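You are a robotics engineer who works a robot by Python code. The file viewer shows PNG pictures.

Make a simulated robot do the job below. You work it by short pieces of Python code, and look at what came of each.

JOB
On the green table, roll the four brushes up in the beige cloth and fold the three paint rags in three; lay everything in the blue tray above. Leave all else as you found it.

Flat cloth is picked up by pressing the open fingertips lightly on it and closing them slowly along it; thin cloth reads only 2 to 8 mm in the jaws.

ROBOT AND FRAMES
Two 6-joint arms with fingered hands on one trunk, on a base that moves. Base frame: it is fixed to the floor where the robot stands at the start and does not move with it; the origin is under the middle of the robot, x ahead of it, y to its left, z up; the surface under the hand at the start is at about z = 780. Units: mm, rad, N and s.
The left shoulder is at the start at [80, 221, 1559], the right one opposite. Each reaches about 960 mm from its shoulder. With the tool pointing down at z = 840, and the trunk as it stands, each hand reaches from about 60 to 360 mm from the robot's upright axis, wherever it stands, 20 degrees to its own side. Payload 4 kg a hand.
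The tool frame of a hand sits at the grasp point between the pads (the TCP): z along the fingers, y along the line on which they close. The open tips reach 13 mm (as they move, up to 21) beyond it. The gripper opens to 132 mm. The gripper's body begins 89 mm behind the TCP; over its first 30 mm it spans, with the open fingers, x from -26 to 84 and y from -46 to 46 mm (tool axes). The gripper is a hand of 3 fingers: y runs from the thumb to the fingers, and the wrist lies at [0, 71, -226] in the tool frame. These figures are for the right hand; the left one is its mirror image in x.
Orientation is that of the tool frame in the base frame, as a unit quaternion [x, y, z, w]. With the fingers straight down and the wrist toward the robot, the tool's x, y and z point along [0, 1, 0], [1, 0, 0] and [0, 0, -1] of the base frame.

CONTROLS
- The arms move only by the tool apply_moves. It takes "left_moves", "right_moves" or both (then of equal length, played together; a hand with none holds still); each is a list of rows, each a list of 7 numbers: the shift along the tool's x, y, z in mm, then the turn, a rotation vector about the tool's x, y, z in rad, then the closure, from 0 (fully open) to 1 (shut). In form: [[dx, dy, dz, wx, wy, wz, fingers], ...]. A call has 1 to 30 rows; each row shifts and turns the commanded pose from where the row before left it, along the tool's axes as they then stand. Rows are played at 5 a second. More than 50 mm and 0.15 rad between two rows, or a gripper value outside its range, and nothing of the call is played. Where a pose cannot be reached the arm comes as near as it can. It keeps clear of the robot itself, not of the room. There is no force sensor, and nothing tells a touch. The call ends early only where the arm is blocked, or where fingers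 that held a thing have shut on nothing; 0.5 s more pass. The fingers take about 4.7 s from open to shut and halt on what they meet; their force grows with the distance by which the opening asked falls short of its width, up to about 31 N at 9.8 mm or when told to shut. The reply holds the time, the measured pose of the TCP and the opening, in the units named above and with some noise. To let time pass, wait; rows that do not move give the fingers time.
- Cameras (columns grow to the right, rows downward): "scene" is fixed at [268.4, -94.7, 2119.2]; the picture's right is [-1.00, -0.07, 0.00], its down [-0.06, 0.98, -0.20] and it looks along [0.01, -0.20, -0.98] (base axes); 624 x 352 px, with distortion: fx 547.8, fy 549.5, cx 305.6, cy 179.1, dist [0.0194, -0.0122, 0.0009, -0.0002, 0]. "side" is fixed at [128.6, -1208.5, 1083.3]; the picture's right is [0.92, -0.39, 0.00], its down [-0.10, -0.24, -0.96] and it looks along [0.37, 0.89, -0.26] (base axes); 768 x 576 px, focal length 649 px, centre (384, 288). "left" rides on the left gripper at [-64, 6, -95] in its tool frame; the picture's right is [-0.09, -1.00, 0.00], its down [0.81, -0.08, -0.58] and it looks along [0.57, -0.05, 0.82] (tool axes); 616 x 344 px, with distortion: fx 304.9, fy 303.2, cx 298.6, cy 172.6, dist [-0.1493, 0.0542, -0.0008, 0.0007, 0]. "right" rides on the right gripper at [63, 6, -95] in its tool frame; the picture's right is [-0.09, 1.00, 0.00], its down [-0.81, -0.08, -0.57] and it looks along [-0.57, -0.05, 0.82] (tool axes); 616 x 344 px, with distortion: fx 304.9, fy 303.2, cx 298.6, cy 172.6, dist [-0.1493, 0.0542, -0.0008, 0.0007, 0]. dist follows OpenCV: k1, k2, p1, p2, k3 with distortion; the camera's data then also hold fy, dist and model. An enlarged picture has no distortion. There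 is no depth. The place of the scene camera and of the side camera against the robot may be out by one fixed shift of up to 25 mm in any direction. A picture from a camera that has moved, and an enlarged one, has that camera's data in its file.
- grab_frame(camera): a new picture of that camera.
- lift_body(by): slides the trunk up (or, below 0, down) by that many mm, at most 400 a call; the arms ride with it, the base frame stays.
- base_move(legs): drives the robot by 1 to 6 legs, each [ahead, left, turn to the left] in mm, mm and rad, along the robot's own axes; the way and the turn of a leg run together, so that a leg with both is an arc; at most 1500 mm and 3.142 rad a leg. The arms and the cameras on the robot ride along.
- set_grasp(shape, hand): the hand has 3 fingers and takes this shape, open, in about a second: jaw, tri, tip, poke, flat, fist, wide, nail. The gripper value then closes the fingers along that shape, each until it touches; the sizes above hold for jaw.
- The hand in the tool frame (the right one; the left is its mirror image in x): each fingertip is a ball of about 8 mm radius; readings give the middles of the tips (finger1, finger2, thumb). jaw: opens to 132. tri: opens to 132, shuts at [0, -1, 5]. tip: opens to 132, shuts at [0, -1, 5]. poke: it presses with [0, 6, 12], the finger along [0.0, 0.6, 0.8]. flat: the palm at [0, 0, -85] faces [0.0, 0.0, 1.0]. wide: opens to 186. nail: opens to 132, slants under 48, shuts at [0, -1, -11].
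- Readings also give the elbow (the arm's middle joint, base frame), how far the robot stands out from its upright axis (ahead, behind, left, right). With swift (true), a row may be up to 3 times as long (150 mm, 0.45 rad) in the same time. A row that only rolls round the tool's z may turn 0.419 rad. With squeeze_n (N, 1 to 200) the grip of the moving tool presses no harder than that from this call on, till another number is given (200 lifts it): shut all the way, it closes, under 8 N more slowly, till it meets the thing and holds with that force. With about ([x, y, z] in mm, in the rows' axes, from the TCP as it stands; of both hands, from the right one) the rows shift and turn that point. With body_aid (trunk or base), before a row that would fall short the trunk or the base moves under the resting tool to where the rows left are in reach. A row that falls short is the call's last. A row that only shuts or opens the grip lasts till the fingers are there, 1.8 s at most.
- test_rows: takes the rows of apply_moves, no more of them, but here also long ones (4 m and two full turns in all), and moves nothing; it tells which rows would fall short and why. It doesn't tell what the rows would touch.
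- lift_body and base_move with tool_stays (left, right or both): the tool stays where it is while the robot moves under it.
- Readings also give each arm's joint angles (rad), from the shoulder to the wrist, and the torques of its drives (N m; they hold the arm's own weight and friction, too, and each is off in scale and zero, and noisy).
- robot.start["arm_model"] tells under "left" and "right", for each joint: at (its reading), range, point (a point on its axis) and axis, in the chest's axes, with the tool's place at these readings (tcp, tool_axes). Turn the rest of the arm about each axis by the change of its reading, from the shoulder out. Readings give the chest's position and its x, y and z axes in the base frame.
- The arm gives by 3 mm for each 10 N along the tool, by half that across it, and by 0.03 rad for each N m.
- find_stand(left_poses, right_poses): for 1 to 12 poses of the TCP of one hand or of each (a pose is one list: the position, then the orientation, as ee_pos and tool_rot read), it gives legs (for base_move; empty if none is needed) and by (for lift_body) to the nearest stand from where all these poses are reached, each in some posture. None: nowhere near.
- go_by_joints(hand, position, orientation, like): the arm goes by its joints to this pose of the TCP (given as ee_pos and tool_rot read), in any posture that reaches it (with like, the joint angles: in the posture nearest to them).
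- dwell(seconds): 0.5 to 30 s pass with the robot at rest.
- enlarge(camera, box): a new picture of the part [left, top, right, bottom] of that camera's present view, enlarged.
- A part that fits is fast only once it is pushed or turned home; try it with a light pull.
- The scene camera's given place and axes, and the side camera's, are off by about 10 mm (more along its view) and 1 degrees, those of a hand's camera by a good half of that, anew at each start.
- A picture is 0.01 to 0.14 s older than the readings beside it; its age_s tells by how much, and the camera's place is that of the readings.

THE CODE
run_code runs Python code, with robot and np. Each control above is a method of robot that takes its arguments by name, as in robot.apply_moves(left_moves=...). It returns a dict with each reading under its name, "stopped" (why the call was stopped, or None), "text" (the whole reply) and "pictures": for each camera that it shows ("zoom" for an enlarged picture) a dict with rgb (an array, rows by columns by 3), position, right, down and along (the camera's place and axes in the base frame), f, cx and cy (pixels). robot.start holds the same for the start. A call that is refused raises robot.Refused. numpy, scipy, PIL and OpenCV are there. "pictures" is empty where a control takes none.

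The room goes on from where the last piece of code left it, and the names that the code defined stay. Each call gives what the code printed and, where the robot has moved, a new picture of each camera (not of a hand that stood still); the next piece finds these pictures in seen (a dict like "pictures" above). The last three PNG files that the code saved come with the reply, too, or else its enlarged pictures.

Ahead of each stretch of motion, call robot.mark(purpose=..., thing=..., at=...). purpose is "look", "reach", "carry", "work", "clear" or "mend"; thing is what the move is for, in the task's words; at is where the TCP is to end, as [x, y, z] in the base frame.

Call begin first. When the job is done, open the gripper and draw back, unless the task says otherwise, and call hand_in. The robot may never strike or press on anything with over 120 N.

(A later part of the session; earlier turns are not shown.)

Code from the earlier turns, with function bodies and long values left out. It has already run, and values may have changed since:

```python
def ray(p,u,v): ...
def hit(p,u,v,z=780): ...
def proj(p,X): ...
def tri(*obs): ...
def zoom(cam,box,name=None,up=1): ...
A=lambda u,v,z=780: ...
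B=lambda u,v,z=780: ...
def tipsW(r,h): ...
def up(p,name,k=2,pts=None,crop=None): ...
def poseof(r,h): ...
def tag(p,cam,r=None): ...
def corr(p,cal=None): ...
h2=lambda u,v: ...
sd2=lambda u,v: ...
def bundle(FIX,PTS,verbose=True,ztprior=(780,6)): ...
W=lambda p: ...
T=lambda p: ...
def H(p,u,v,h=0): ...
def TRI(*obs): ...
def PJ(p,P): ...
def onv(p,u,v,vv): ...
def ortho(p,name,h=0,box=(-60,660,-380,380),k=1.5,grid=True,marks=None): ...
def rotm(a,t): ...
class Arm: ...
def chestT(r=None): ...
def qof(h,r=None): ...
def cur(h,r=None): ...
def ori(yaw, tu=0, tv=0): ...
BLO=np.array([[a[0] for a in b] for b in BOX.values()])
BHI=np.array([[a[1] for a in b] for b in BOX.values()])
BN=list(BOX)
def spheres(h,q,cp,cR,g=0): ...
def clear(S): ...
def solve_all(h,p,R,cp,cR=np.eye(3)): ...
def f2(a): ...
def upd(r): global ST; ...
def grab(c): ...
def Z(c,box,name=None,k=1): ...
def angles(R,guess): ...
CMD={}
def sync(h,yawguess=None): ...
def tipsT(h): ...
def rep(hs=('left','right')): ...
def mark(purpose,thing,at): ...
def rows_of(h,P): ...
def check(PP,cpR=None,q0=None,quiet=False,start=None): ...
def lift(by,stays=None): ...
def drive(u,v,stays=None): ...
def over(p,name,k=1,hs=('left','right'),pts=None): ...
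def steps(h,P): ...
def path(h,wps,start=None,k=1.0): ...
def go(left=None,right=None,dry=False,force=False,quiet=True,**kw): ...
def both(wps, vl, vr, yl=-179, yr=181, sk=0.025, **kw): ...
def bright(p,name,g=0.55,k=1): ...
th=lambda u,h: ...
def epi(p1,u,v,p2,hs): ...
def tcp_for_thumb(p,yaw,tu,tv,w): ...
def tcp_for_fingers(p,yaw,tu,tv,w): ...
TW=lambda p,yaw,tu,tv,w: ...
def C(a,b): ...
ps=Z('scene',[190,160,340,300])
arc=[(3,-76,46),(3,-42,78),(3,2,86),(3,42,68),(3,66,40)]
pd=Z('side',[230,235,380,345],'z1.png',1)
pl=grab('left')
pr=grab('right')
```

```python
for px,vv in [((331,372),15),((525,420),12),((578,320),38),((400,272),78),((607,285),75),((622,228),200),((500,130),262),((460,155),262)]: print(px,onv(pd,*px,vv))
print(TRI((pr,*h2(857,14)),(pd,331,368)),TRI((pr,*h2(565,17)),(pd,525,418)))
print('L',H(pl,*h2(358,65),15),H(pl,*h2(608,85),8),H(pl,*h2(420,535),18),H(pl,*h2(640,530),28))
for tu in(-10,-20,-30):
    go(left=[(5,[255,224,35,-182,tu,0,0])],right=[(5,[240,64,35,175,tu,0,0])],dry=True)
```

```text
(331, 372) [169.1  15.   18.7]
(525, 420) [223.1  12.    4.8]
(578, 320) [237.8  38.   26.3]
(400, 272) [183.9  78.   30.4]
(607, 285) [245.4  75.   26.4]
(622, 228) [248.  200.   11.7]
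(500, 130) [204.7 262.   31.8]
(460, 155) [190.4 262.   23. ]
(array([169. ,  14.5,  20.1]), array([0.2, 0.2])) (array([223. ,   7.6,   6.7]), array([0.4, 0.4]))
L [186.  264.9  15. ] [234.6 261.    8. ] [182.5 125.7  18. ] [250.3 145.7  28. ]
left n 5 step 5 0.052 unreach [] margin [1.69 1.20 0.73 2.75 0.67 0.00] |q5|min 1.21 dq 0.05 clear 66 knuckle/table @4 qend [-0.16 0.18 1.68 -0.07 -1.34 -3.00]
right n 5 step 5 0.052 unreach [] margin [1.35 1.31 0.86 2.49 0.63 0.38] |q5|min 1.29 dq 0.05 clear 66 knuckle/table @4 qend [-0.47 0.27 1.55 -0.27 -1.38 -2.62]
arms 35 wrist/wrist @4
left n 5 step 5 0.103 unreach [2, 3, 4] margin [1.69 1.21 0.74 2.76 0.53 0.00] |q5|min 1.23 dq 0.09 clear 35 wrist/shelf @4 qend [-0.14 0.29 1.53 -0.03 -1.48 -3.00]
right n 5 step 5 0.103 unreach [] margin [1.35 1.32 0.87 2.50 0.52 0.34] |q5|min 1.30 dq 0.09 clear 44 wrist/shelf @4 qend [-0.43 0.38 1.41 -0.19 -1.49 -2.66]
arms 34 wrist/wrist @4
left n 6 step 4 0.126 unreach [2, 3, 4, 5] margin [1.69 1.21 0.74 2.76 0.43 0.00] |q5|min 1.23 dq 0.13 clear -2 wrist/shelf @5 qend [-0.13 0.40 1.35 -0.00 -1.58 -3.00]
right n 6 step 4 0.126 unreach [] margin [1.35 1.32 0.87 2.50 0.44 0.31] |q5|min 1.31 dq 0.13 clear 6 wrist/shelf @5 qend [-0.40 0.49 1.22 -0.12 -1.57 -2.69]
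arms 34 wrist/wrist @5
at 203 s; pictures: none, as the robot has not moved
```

```python
mark('work','beige cloth round the brushes',[283,145,28])
rel=[(3,9,37,-3,16),(3,33,30,-6,31),(3,54,27,-6,44)]
L=[(n,[239+a,224-0.07*a,h,-181,tu,0,w]) for n,a,h,tu,w in rel]
R=[(n,[224+a,64-0.07*a,h,176,tu,0,w]) for n,a,h,tu,w in rel]
go(left=L,right=R)
mark('reach','roll of brushes',[208,140,62])
go(left=[(3,[292,218,62,-181,-2,0,58]),(5,[219,204,64,-182,0,0,84])],right=[(3,[277,62,62,176,-2,0,58]),(5,[206,66,64,176,0,0,84])])
rep()
pd=Z('side',[230,235,380,345],'z1.png',1)
pl=grab('left');pr=grab('right')
bright(pl,'z2.png',0.6,2);bright(pr,'z3.png',0.6,2)
```

```text
left at [218.5 203.8  63.9] [-182.    -0.1    0.2] cmd [ 219.  204.   64. -182.    0.    0.   84.] w 84.6 tips [169.  218.1  60.1] [168.7 193.3  58. ] [269.  201.5  59.5]
right at [205.7  66.6  64.1] [175.8  -0.    0.2] cmd [206.  66.  64. 176.   0.   0.  84.] w 83.0 tips [155.   57.8  58.7] [157.7  82.3  59.6] [256.9  63.   60.8]
t 207.1 chest [-293.2   82.4  570. ]
at 207 s; pictures: scene, right, left, side, z1.png, z2.png, z3.png
```

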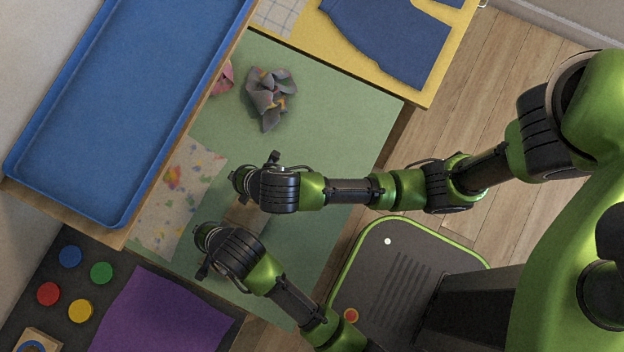

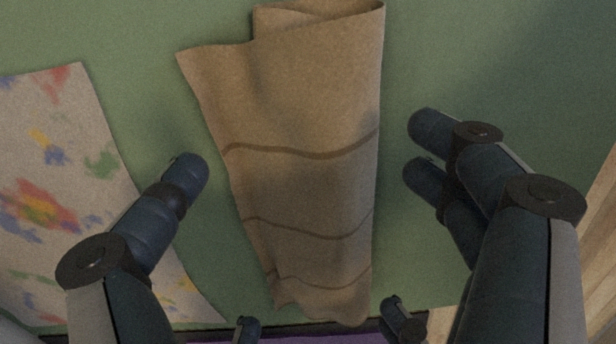

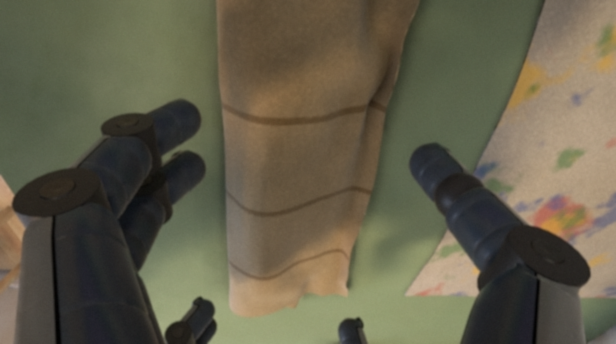

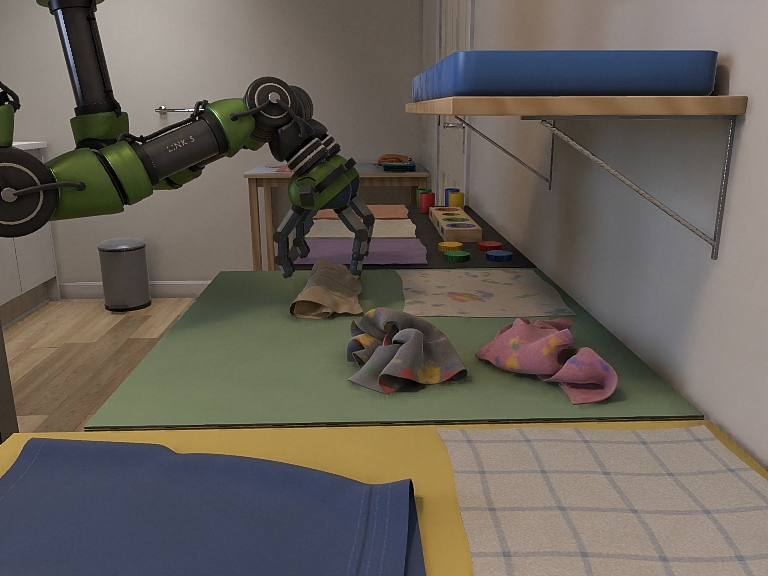

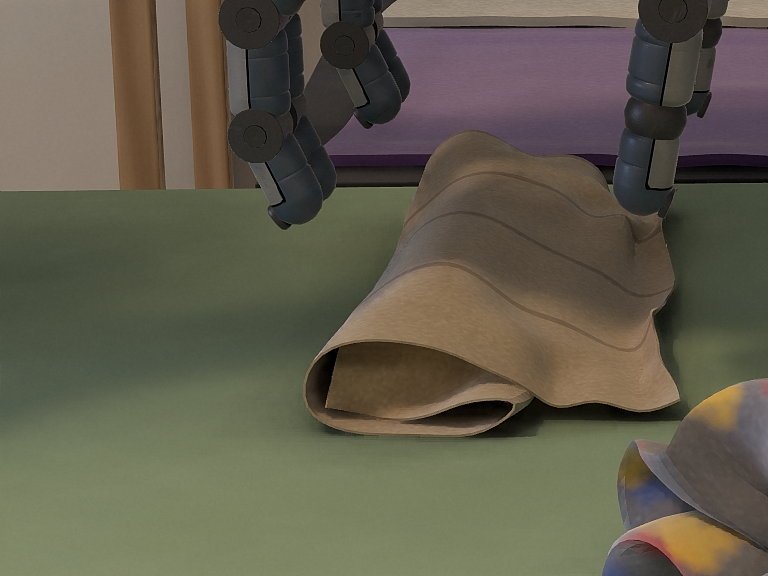

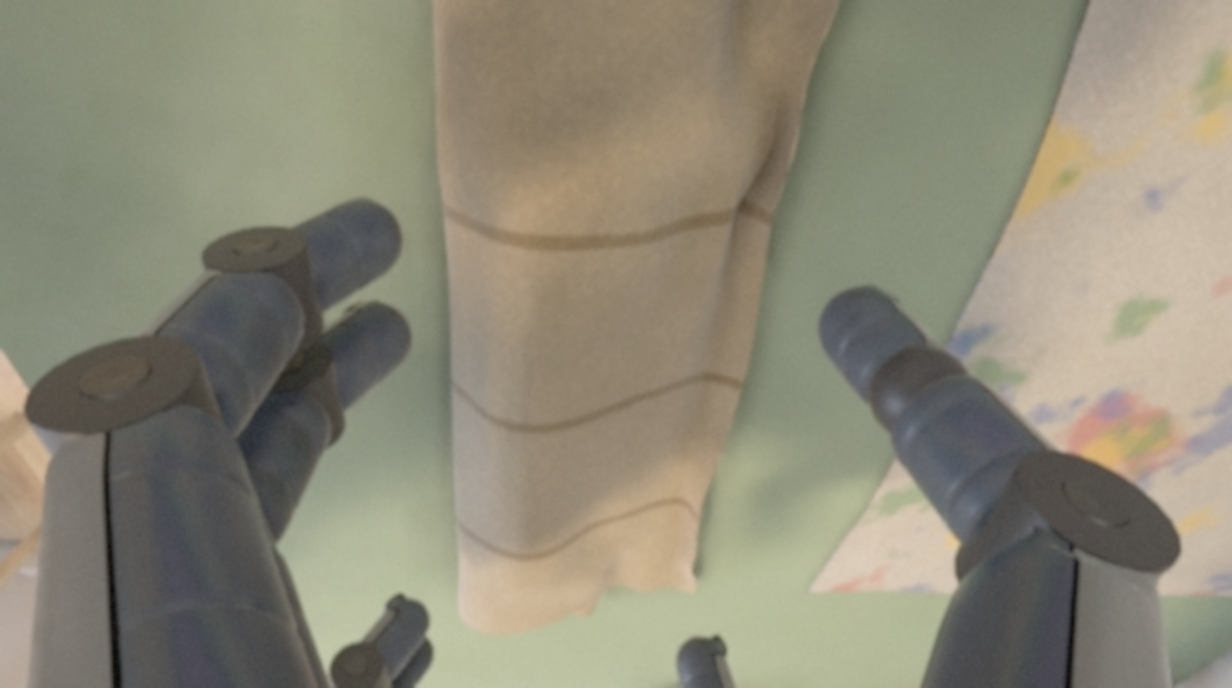

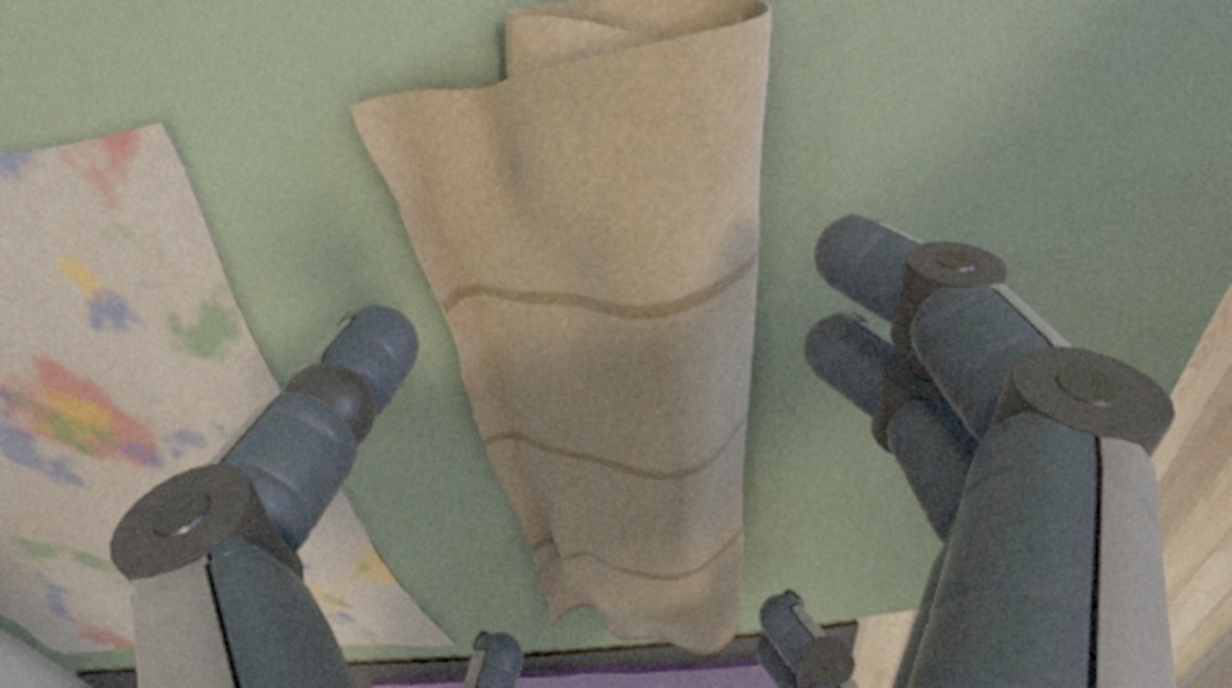

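```python
print('stripe1 top',TRI((pr,*h2(650,312)),(pd,447,263)))
print('stripe1 valley',TRI((pr,*h2(490,291)),(pd,622,350)),'end',TRI((pr,*h2(447,305)),(pd,652,328)))
for px in [(370,295),(405,270),(447,263),(480,280),(520,306),(560,322),(600,343),(630,350),(652,328)]: print(1,onv(pd,*px,80))
for px in [(410,215),(440,187),(485,172),(520,178),(560,195),(600,222),(640,242),(660,232)]: print(3,onv(pd,*px,204))
print('near R',H(pr,*h2(757,255),14),H(pr,*h2(765,50),14),'near L',H(pl,*h2(444,208),14),H(pl,*h2(434,20),14))
print('tail R',H(pr,*h2(447,305),4),H(pr,*h2(352,105),2),'tail L',H(pl,*h2(773,220),4),H(pl,*h2(835,5),3))
print(BN,BLO,BHI)
ps=Z('scene',[190,160,340,300])
ortho(ps,'z1.png',h=12,box=(120,340,-20,320),k=3)
```

```text
stripe1 top (array([197.5,  81.6,  32.1]), array([0.1, 0.1]))
stripe1 valley (array([247.4,  84.7,   2.5]), array([2.1, 2.1])) end (array([257.9,  82.6,  10.4]), array([0.8, 0.8]))
1 [174.5  80.   22.9]
1 [185.2  80.   30.5]
1 [197.8  80.   32.5]
1 [207.4  80.   27.1]
1 [219.2  80.   18.9]
1 [231.   80.   13.7]
1 [242.9  80.    7. ]
1 [251.9  80.    4.7]
1 [258.6  80.   11.5]
3 [176.9 204.   16.1]
3 [187.3 204.   25.6]
3 [202.4 204.   30.6]
3 [214.1 204.   28.4]
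3 [227.3 204.   22.4]
3 [240.5 204.   12.8]
3 [253.9 204.    5.7]
3 [260.6 204.    9.1]
near R [165.8  79.5  14. ] [161.7  25.4  14. ] near L [174.2 204.7  14. ] [175.3 250.2  14. ]
tail R [259.6  85.8   4. ] [266.9  22.    2. ] tail L [263.3 201.4   4. ] [268.1 257.6   3. ]
['shelf', 'trayF', 'trayB', 'trayL', 'trayR', 'wall', 'table'] [[  344  -310   284]
 [  354  -283   300]
 [  578  -283   300]
 [  354   270   300]
 [  354  -283   300]
 [  600 -2000  -800]
 [    0 -1200   -40]] [[ 600  302  301]
 [ 364  280  341]
 [ 588  280  341]
 [ 588  280  341]
 [ 588 -273  341]
 [ 700 2000 2000]
 [ 600 1200    0]]
at 207 s; pictures: z1.png
```

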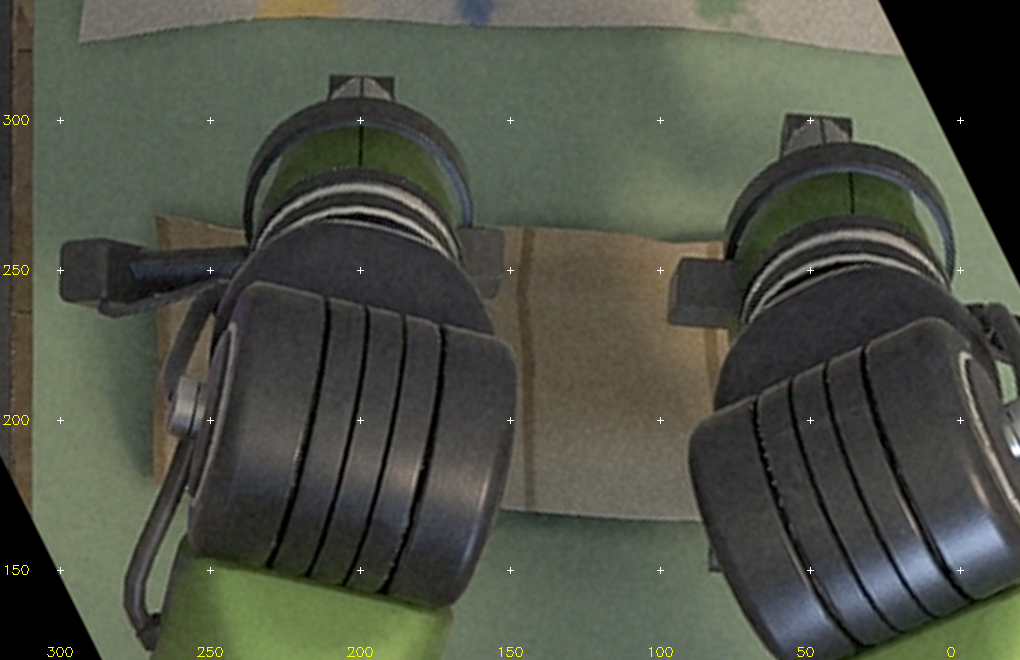

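```python
sv={h:CMD[h].copy() for h in CMD}
def mk(wps,v,y,du=0): return [(n,[w[0]+du,v,w[1],y,w[2],0,w[3]]) for n,w in wps]
for tu in (0,10,20):
    wps=[(4,[200,15.5,0,66]),(4,[200,60,0,40]),(6,[215,250,tu/2,40]),(4,[270,385,tu,40]),(4,[390,405,tu,40]),(3,[470,360,tu,40]),(3,[505,320,tu,40]),(3,[497,322,tu,75])]
    go(left=mk(wps,204,-180),right=mk(wps,66,180),dry=True)
```

```text
left n 31 step 44 0.012 unreach [15, 16, 17, 18, 19, 20, 21, 22, 23, 24, 25, 26, 27, 28, 29, 30] margin [1.60 1.09 0.33 2.66 0.00 0.00] |q5|min 1.15 dq 0.13 clear 28 knuckle/trayB @27 qend [-0.14 1.00 1.13 -0.10 -1.44 -3.00]
right n 31 step 44 0.024 unreach [16, 17] margin [1.32 1.03 0.48 2.49 0.00 0.08] |q5|min 1.20 dq 0.14 clear 28 knuckle/trayB @27 qend [-0.32 1.11 0.90 -0.20 -1.34 -2.86]
arms 13 wrist/wrist @19
left n 31 step 44 0.029 unreach [15, 16, 17, 18, 19, 20, 21, 22, 23, 24, 25, 26, 27, 28, 29, 30] margin [1.60 1.09 0.26 2.64 0.05 0.00] |q5|min 1.15 dq 0.12 clear 40 knuckle/trayB @27 qend [-0.15 0.87 1.34 -0.13 -1.35 -3.00]
right n 31 step 44 0.029 unreach [] margin [1.32 1.18 0.41 2.46 0.12 0.06] |q5|min 1.20 dq 0.12 clear 40 knuckle/trayB @27 qend [-0.34 0.96 1.15 -0.26 -1.28 -2.85]
arms 13 wrist/wrist @17
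left n 31 step 44 0.058 unreach [15, 16, 17, 18, 19, 20, 21, 22, 23, 24, 25] margin [1.58 1.09 0.18 2.60 0.21 0.00] |q5|min 1.15 dq 0.11 clear 38 knuckle/shelf @30 qend [-0.16 0.76 1.49 -0.16 -1.22 -3.00]
right n 31 step 44 0.058 unreach [] margin [1.29 1.22 0.34 2.39 0.26 0.06] |q5|min 1.14 dq 0.11 clear 38 knuckle/shelf @30 qend [-0.36 0.84 1.33 -0.32 -1.17 -2.83]
arms 13 wrist/wrist @18
at 207 s; pictures: none, as the robot has not moved
```

```python
cp,cR=chestT()
def dry_at(L,R,dchest=(0,0,0),start=None):
    cp,cR=chestT();d=np.array(dchest,float)
    st=start or {h:CMD[h]+np.r_[d,0,0,0,0] for h in CMD}
    PP={h:path(h,w,start=st[h]) for h,w in(('left',L),('right',R)) if w is not None}
    n=max(len(P) for P in PP.values())
    PP={h:np.vstack([P]+[P[-1:]]*(n-len(P))) for h,P in PP.items()}
    return check(PP,cpR=(cp+d,cR),start=st)
for dz in (150,230):
  for tu in (0,10):
    st={'left':np.array([205,204,40+dz,-181,0,0,40.]),'right':np.array([196,66,40+dz,177,0,0,40.])}
    wps=[(5,[250,375,tu,40]),(4,[380,400,tu,40]),(3,[470,360,tu,40]),(3,[505,320,tu,40]),(3,[497,322,tu,75])]
    dry_at(mk(wps,204,-177),mk(wps,66,180),(0,0,dz),st)
```

```text
left n 18 step 53 0.021 unreach [] margin [1.61 1.13 0.45 2.66 0.28 0.05] |q5|min 1.10 dq 0.17 clear 29 knuckle/trayB @14 qend [-0.14 0.85 0.97 -0.15 -1.14 -2.91]
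right n 18 step 54 0.015 unreach [] margin [1.31 1.13 0.56 2.49 0.31 0.16] |q5|min 0.97 dq 0.19 clear 29 knuckle/trayB @14 qend [-0.32 0.99 0.70 -0.23 -1.02 -2.78]
arms 10 wrist/wrist @8
left n 18 step 53 0.056 unreach [] margin [1.60 1.12 0.36 2.61 0.45 0.06] |q5|min 1.01 dq 0.15 clear 40 knuckle/trayB @14 qend [-0.15 0.71 1.18 -0.19 -1.04 -2.89]
right n 18 step 54 0.054 unreach [] margin [1.31 1.23 0.51 2.47 0.46 0.17] |q5|min 0.94 dq 0.16 clear 40 knuckle/trayB @14 qend [-0.34 0.82 0.98 -0.30 -0.97 -2.76]
arms 10 wrist/wrist @8
left n 18 step 39 0.021 unreach [] margin [1.61 1.13 0.55 2.66 0.50 0.08] |q5|min 0.87 dq 0.19 clear 29 knuckle/trayB @14 qend [-0.14 0.84 0.75 -0.17 -0.91 -2.87]
right n 18 step 38 0.015 unreach [13, 14, 15, 16, 17] margin [1.31 0.93 0.00 2.49 0.51 0.20] |q5|min 0.55 dq 0.51 clear 26 knuckle/wall @16 qend [-0.32 1.11 0.21 -0.31 -0.67 -2.66]
arms 10 wrist/wrist @8
left n 18 step 39 0.056 unreach [] margin [1.60 1.12 0.47 2.60 0.68 0.10] |q5|min 0.80 dq 0.17 clear 40 knuckle/trayB @14 qend [-0.15 0.68 1.00 -0.22 -0.83 -2.84]
right n 18 step 38 0.054 unreach [] margin [1.31 1.23 0.61 2.46 0.67 0.23] |q5|min 0.71 dq 0.18 clear 40 knuckle/trayB @14 qend [-0.34 0.82 0.74 -0.36 -0.75 -2.66]
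arms 10 wrist/wrist @8
at 207 s; pictures: none, as the robot has not moved
```

```python
mark('reach','roll of brushes',[200,137,16])
go(left=[(3,[206,206,40,-182,0,0,74]),(3,[205,207,16,-182,0,0,70])],right=[(3,[197,68,40,177,0,0,73]),(3,[196,69,16,177,0,0,68])])
go(left=[(12,[204,207,15.5,-182,0,0,8]),(2,[None]*6+[0])],right=[(12,[195,69,15.5,177,0,0,8]),(2,[None]*6+[0])],squeeze_n=14)
rep()
pd=Z('side',[230,235,380,345],'z1.png',1)
pl=grab('left');pr=grab('right')
bright(pl,'z2.png',0.6,2);bright(pr,'z3.png',0.6,2)
```

```text
left at [203.9 207.   17.8] [-182.1   -0.1    0.1] cmd [ 204.   207.    15.5 -182.     0.     0.     0. ] w 26.6 tips [184.1 219.3  12.6] [180.4 195.6  13.1] [222.1 205.9  16.2]
right at [195.7  70.2  18.7] [176.7  -0.    0.2] cmd [195.   69.   15.5 177.    0.    0.    0. ] w 27.2 tips [175.2  58.7  14.6] [175.4  83.6  13.5] [213.8  69.3  16.3]
t 212.5 chest [-295.3   82.3  570. ]
at 213 s; pictures: scene, right, left, side, z1.png, z2.png, z3.png
```

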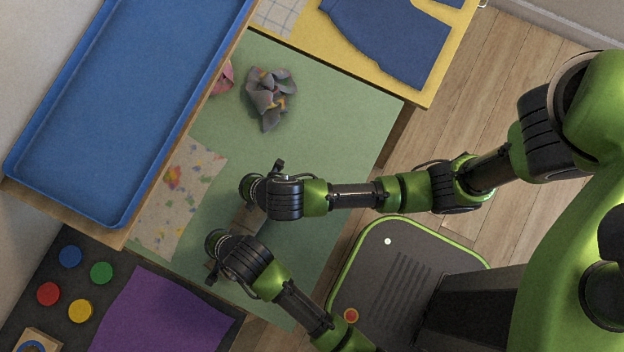

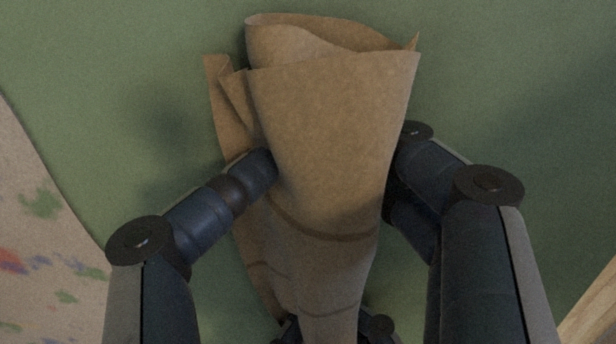

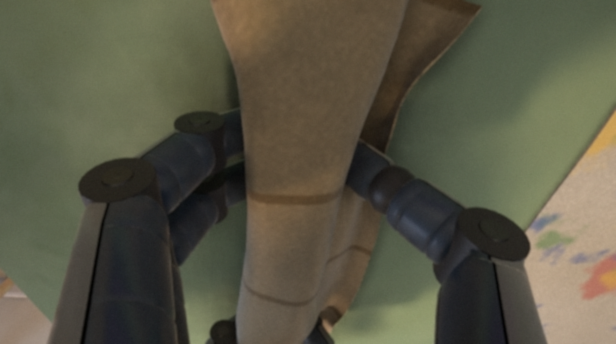

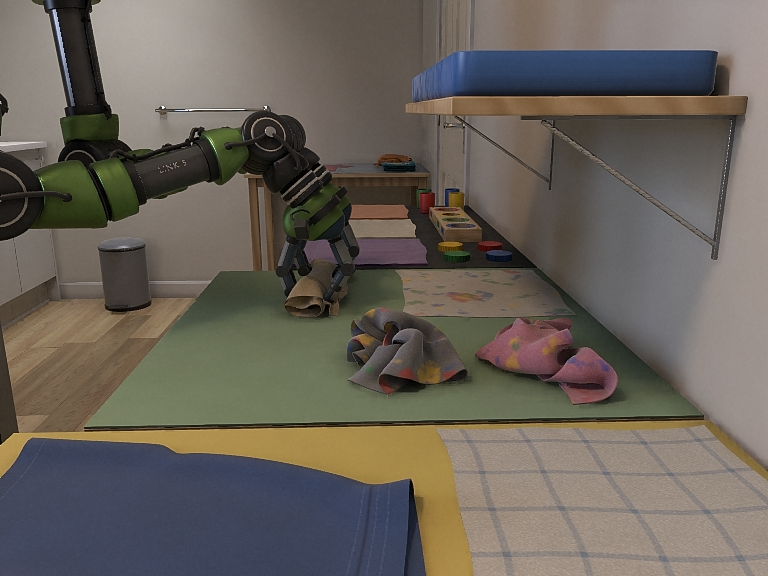

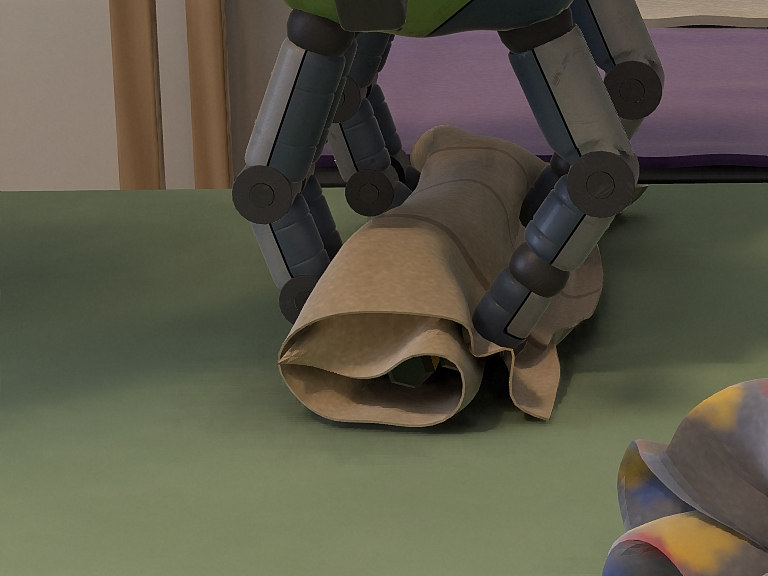

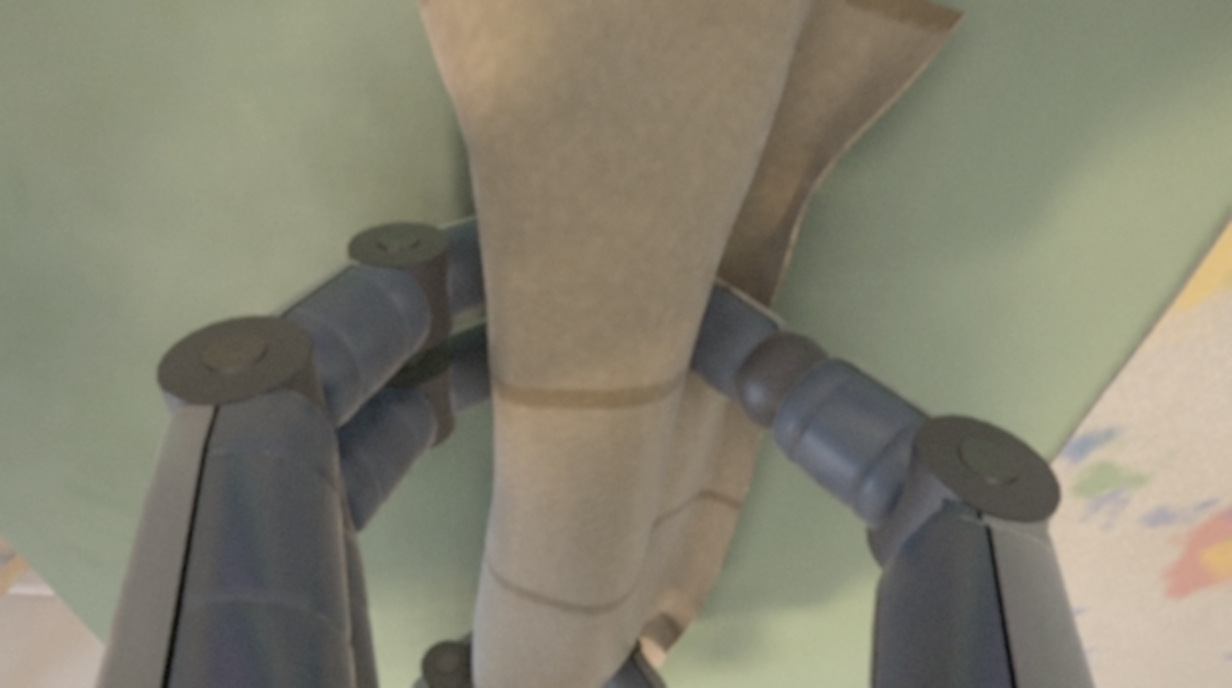

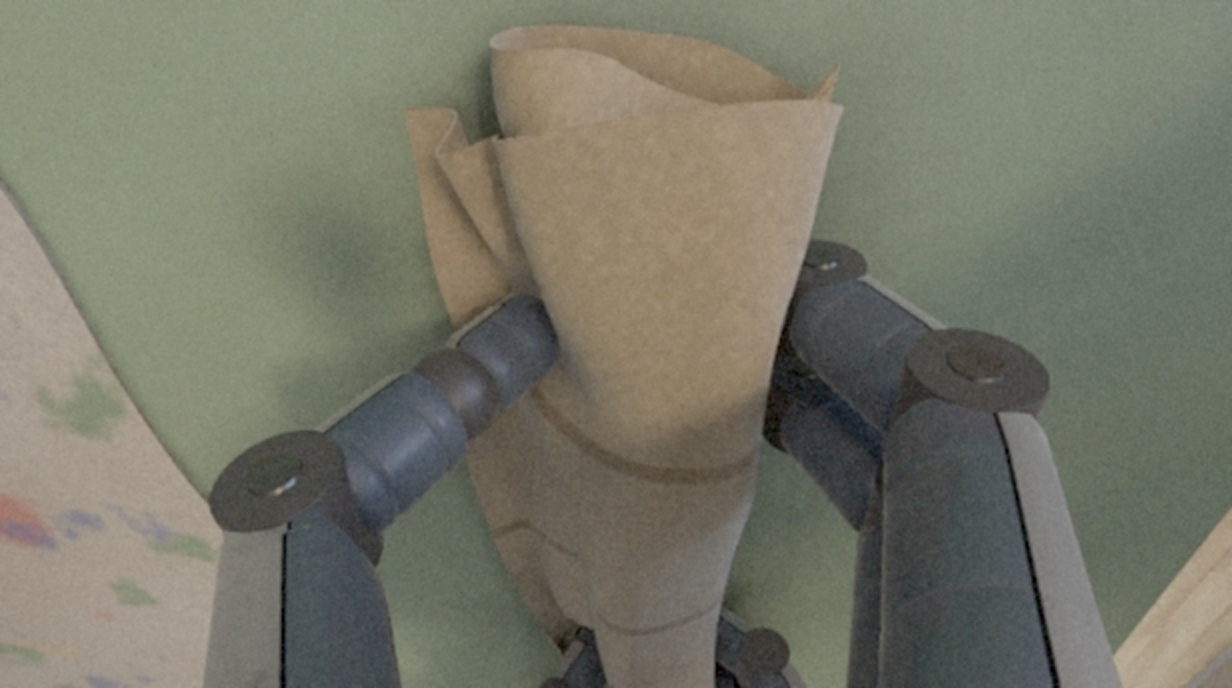

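```python
mark('carry','roll of brushes',[505,135,320])
go(left=[(6,[204,207,60,-182,0,0,0])],right=[(6,[195,69,60,177,0,0,0])])
rep()
pd=Z('side',[230,225,380,335],'z1.png',1)
pl=grab('left');pr=grab('right')
bright(pl,'z2.png',0.6,2);bright(pr,'z3.png',0.6,2)
```

```text
left at [203.2 206.9  59.3] [-182.1   -0.2    0.1] cmd [ 204.  207.   60. -182.    0.    0.    0.] w 15.0 tips [189.5 220.1  55.6] [187.3 195.1  54.4] [213.8 206.6  57.4]
right at [194.9  69.9  60. ] [176.7  -0.1   0.1] cmd [195.  69.  60. 177.   0.   0.   0.] w 14.0 tips [183.1  58.5  55.8] [182.8  83.4  56.3] [206.2  69.   57.8]
t 215.0 chest [-293.4   82.4  570. ]
at 216 s; pictures: scene, right, left, side, z1.png, z2.png, z3.png
```

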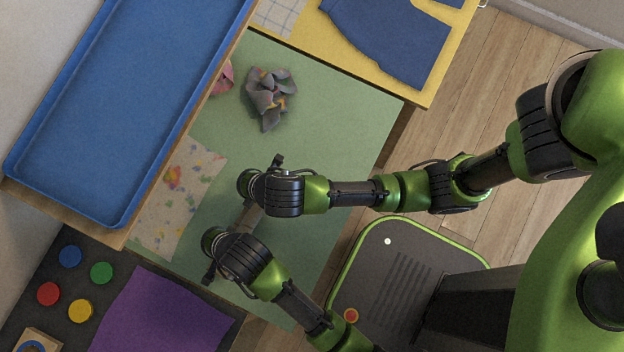

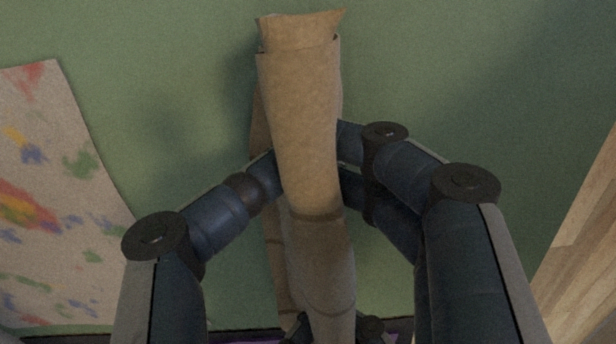

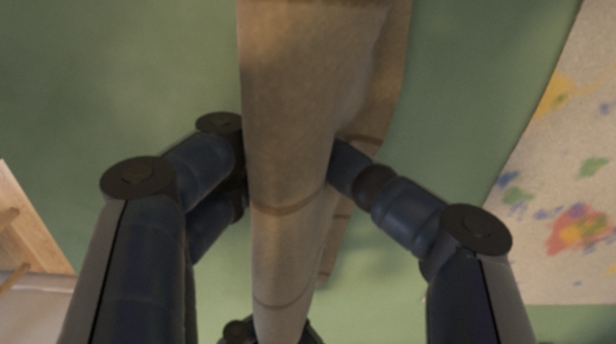

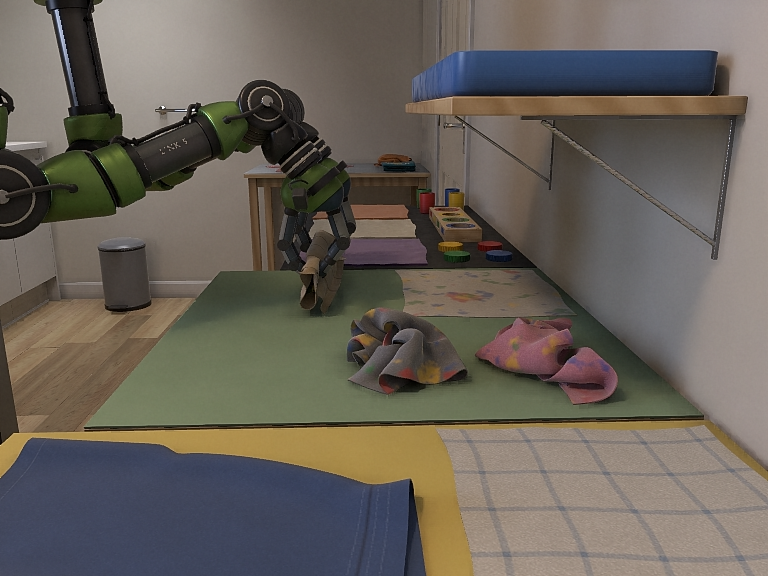

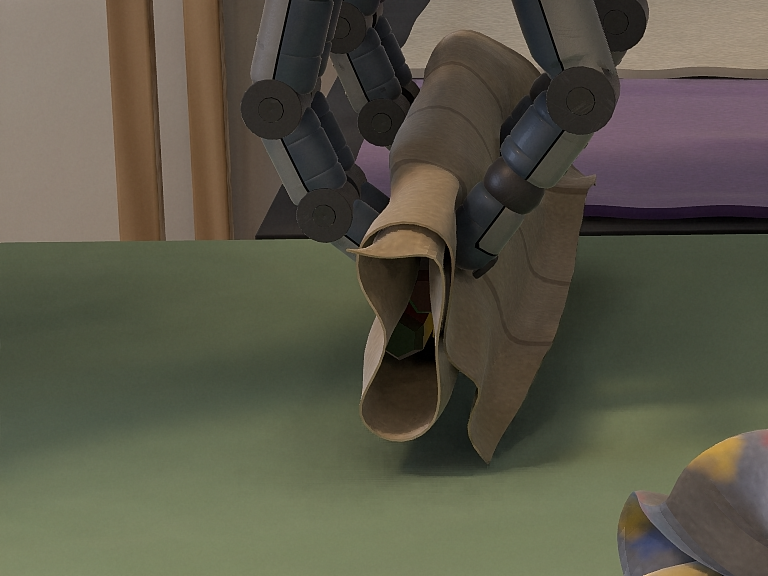

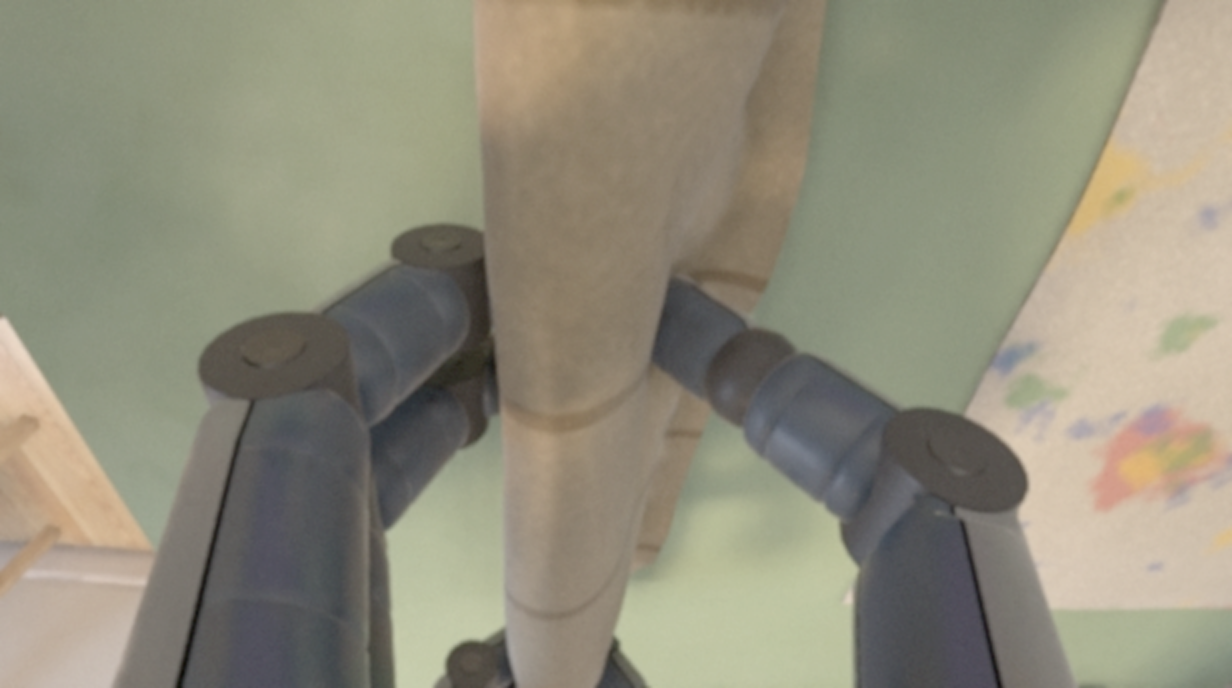

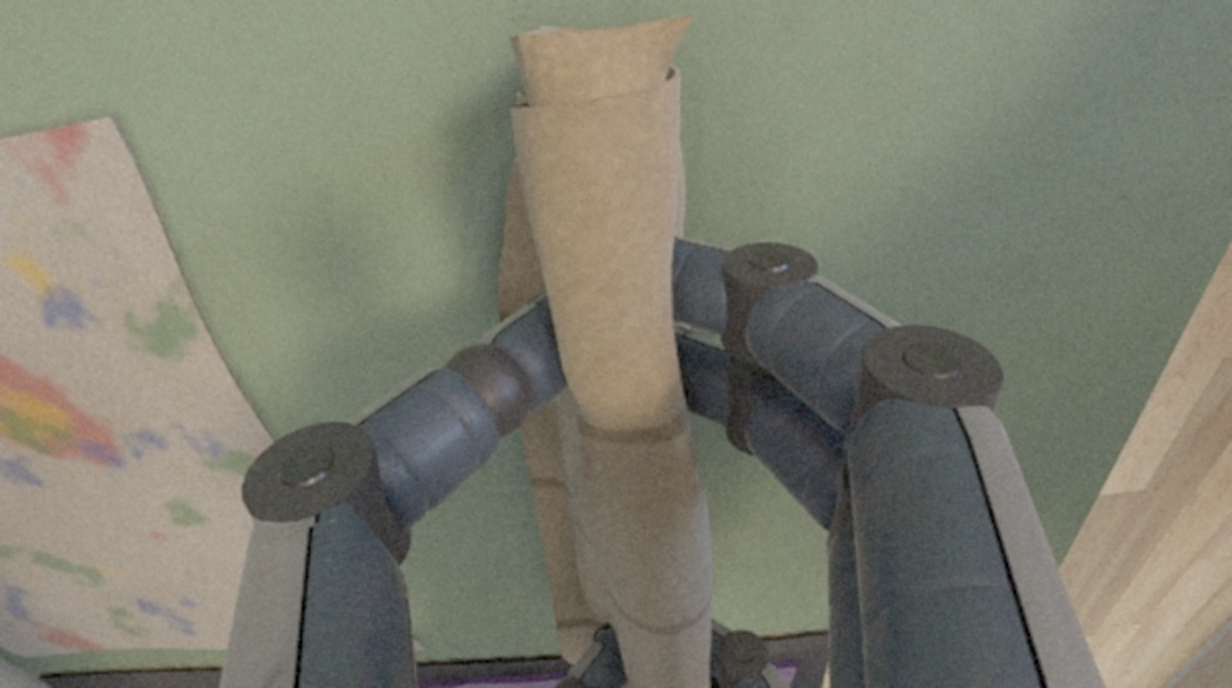

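```python
cm={h:CMD[h].copy() for h in CMD}
lift(150)
for h in CMD: CMD[h][6]=0
rep()
L=[(5,[240,206,375,-180,3,0,0]),(3,[330,204,418,-179,4,0,0]),(3,[425,203,412,-178.3,4,0,0]),(3,[455,203,372,-178.3,4,0,0])]
R=[(5,[234,67.8,375,179,3,0,0]),(3,[328,65.7,418,180,4,0,0]),(3,[425,64.7,412,180.7,4,0,0]),(3,[455,64.7,372,180.7,4,0,0])]
go(left=L,right=R,quiet=False)
rep()
pd=Z('side',[400,0,640,150],'z1.png',1)
pl=grab('left');pr=grab('right')
bright(pl,'z2.png',0.6,2);bright(pr,'z3.png',0.6,2)
```

```text
left at [203.1 207.5 208.1] [-182.1   -0.2    0.1] cmd [ 203.1  207.5  208.1 -182.1   -0.2    0.1    0. ] w 13.0 tips [191.3 220.3 204.2] [188.2 195.3 203.2] [213.8 208.1 206.2]
right at [194.4  70.2 208.9] [176.8  -0.1   0.1] cmd [194.4  70.2 208.9 176.8  -0.1   0.1   0. ] w 8.4 tips [184.7  58.1 204.5] [184.9  82.7 205.1] [204.   69.6 206.7]
t 221.1 chest [-293.7   82.5  719.8]
left n 14 step 45 0.017 unreach [] margin [1.62 1.13 0.39 2.69 0.30 0.02] |q5|min 1.30 dq 0.14 clear 82 knuckle/trayF @13 qend [-0.16 0.71 1.37 -0.15 -1.32 -2.96]
right n 14 step 45 0.017 unreach [] margin [1.30 1.25 0.54 2.48 0.32 0.14] |q5|min 1.26 dq 0.15 clear 82 knuckle/trayF @13 qend [-0.35 0.80 1.19 -0.23 -1.26 -2.84]
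arms 12 wrist/wrist @9
left at [454.7 202.7 374. ] [-178.3    4.1   -0.2] cmd [ 455.   203.   372.  -178.3    4.     0.     0. ] w 12.8 tips [442.5 214.7 369.1] [441.1 189.6 368.2] [465.5 204.  372.9]
right at [455.3  65.4 373.6] [180.9   4.2  -0.2] cmd [455.   64.7 372.  180.7   4.    0.    0. ] w 8.2 tips [445.9  53.  369.1] [445.3  77.1 369. ] [465.1  65.4 372.1]
t 225.4 chest [-290.2   82.5  719.7]
at 226 s; pictures: scene, right, left, side, z1.png, z2.png, z3.png
```

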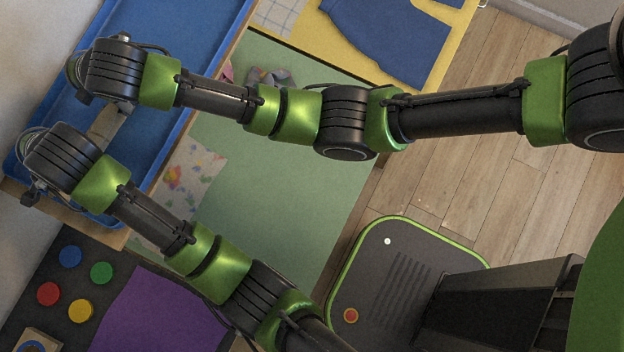

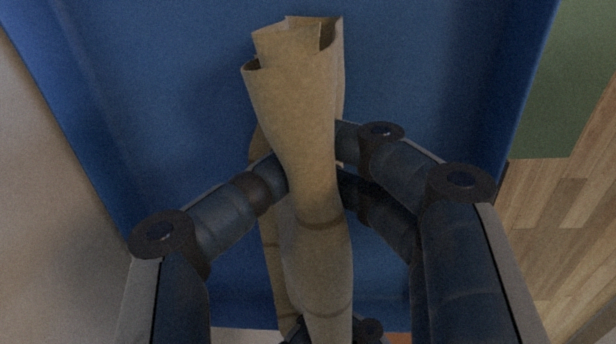

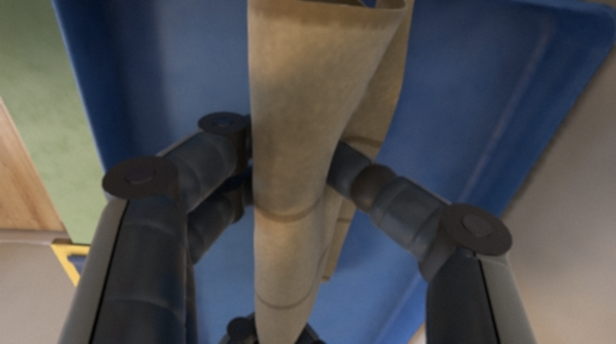

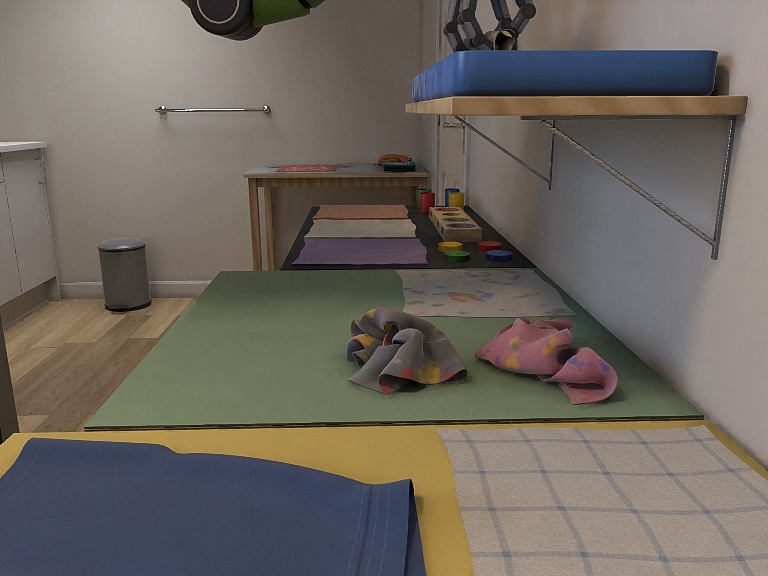

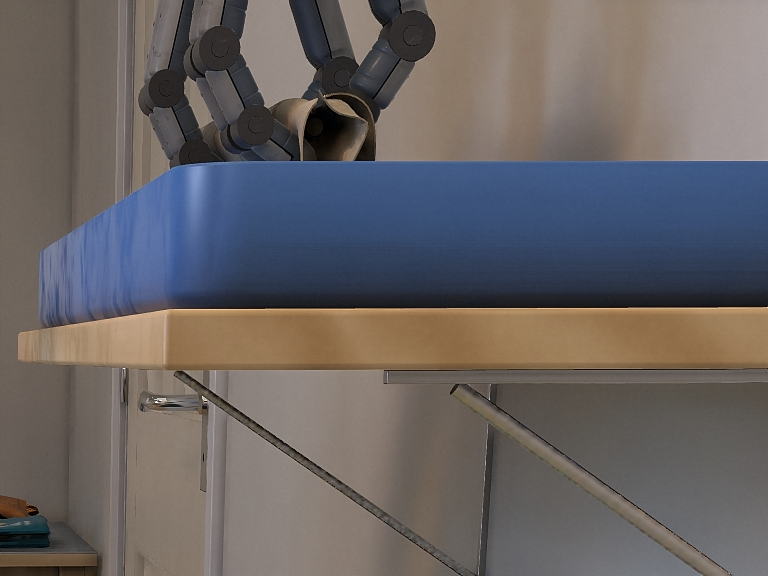

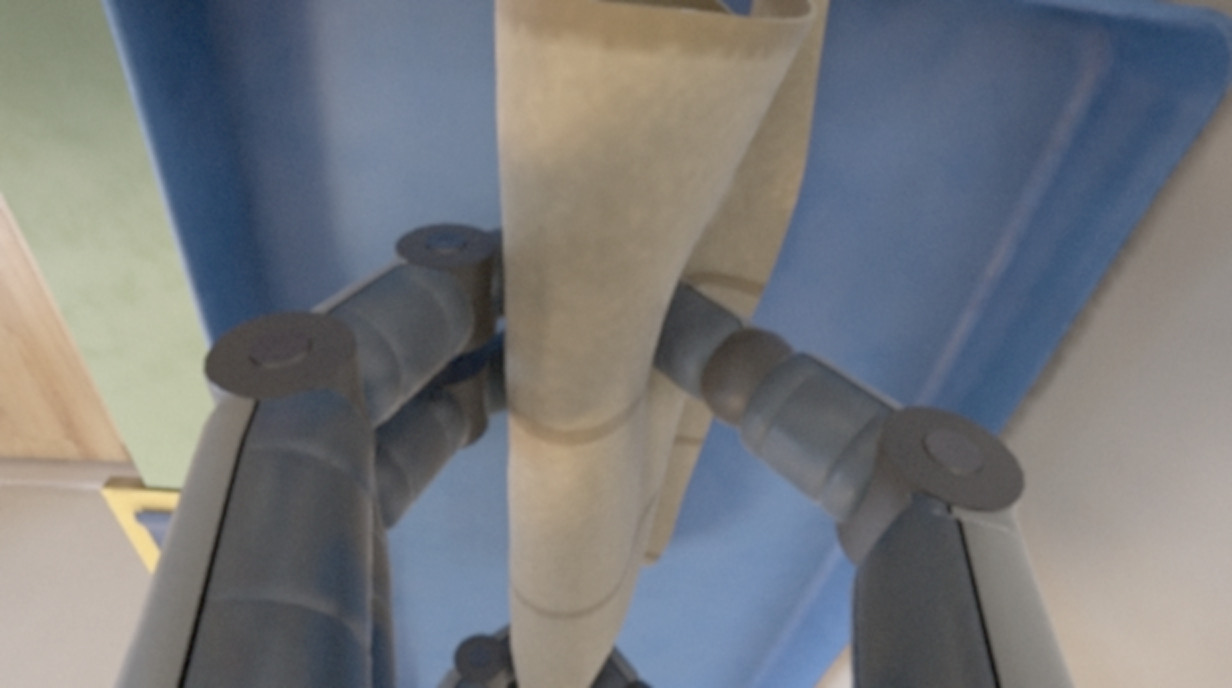

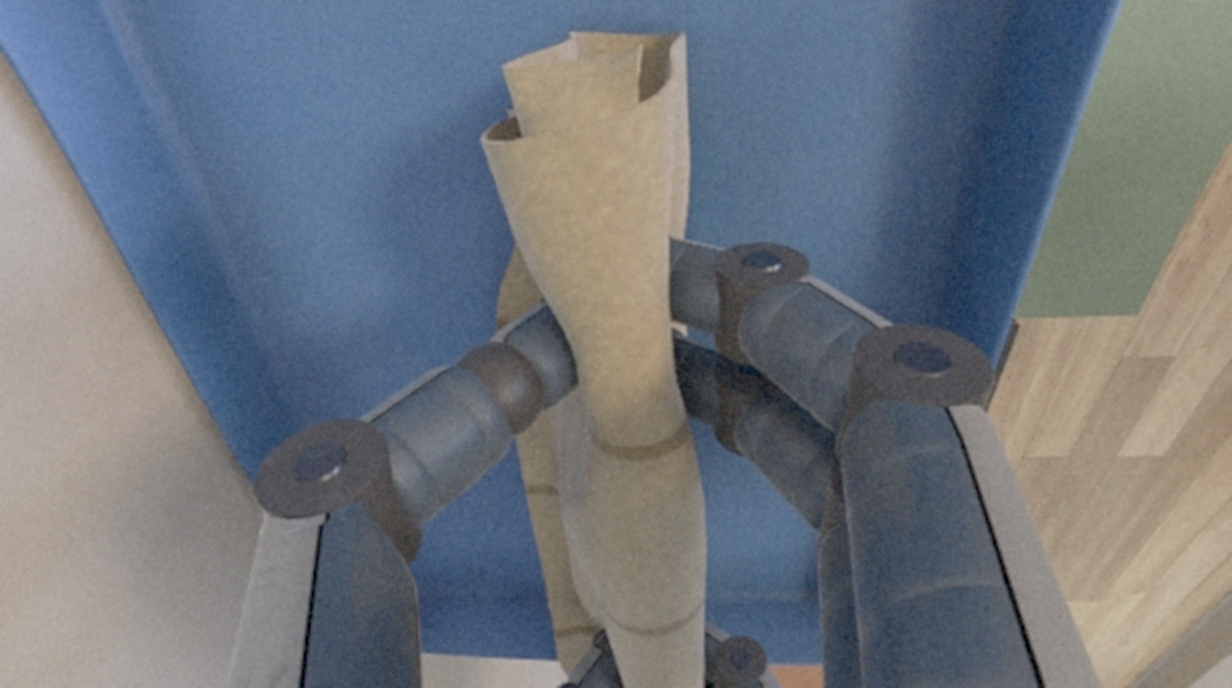

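```python
print('far floor',TRI((pl,*h2(1098,60))) if 0 else '',[H(pl,*h2(*x),305) for x in [(1098,65),(1010,235),(925,400),(790,620)]],[H(pr,*h2(*x),305) for x in [(120,20),(195,180),(290,350)]])
print('far rim',[H(pl,*h2(*x),340) for x in [(1230,90),(1010,420)]],[H(pr,*h2(*x),340) for x in [(0,45),(255,480)]])
print('near rim',[H(pl,*h2(*x),340) for x in [(105,0),(210,340)]],[H(pr,*h2(*x),340) for x in [(1122,0),(1015,320)]])
print('left rim',[H(pl,*h2(*x),340) for x in [(1040,0),(1190,10)]],[H(pr,*h2(*x),340) for x in [(430,653),(800,663)]],'left floor',[H(pr,*h2(*x),305) for x in [(450,597),(790,600)]])
print('roll end L',H(pl,*h2(650,30),380),'R',H(pr,*h2(630,33),345),H(pr,*h2(505,67),378))
```

```text
far floor  [array([594.7, 255.5, 305. ]), array([594.5, 200.9, 305. ]), array([595.4, 128. , 305. ]), array([591.9, -37.4, 305. ])] [array([592.8,  -2.6, 305. ]), array([591.1,  45. , 305. ]), array([582.7, 112.6, 305. ])]
far rim [array([598.3, 256.2, 340. ]), array([599.2, 149.4, 340. ])] [array([595.2,  -0.7, 340. ]), array([593.4, 146. , 340. ])]
near rim [array([352.6, 247.8, 340. ]), array([353.8, 167.6, 340. ])] [array([352.2,  10. , 340. ]), array([351.4,  85.2, 340. ])]
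left rim [array([539.4, 267.8, 340. ]), array([575.2, 270.1, 340. ])] [array([557.9, 267.2, 340. ]), array([386.3, 267.6, 340. ])] left floor [array([558.5, 273.8, 305. ]), array([384.8, 271.9, 305. ])]
roll end L [451.1 254.9 380. ] R [449.2  11.4 345. ] [467.2  10.7 378. ]
at 226 s; pictures: none, as the robot has not moved
```

```python
pz=Z('left',[430,0,616,104],'z1.png',2)
ps=Z('scene',[0,130,200,260],'z2.png',2)
pz2=Z('right',[170,250,450,344],'z3.png',2)
```

```text
at 226 s; pictures: z1.png, z2.png, z3.png
```

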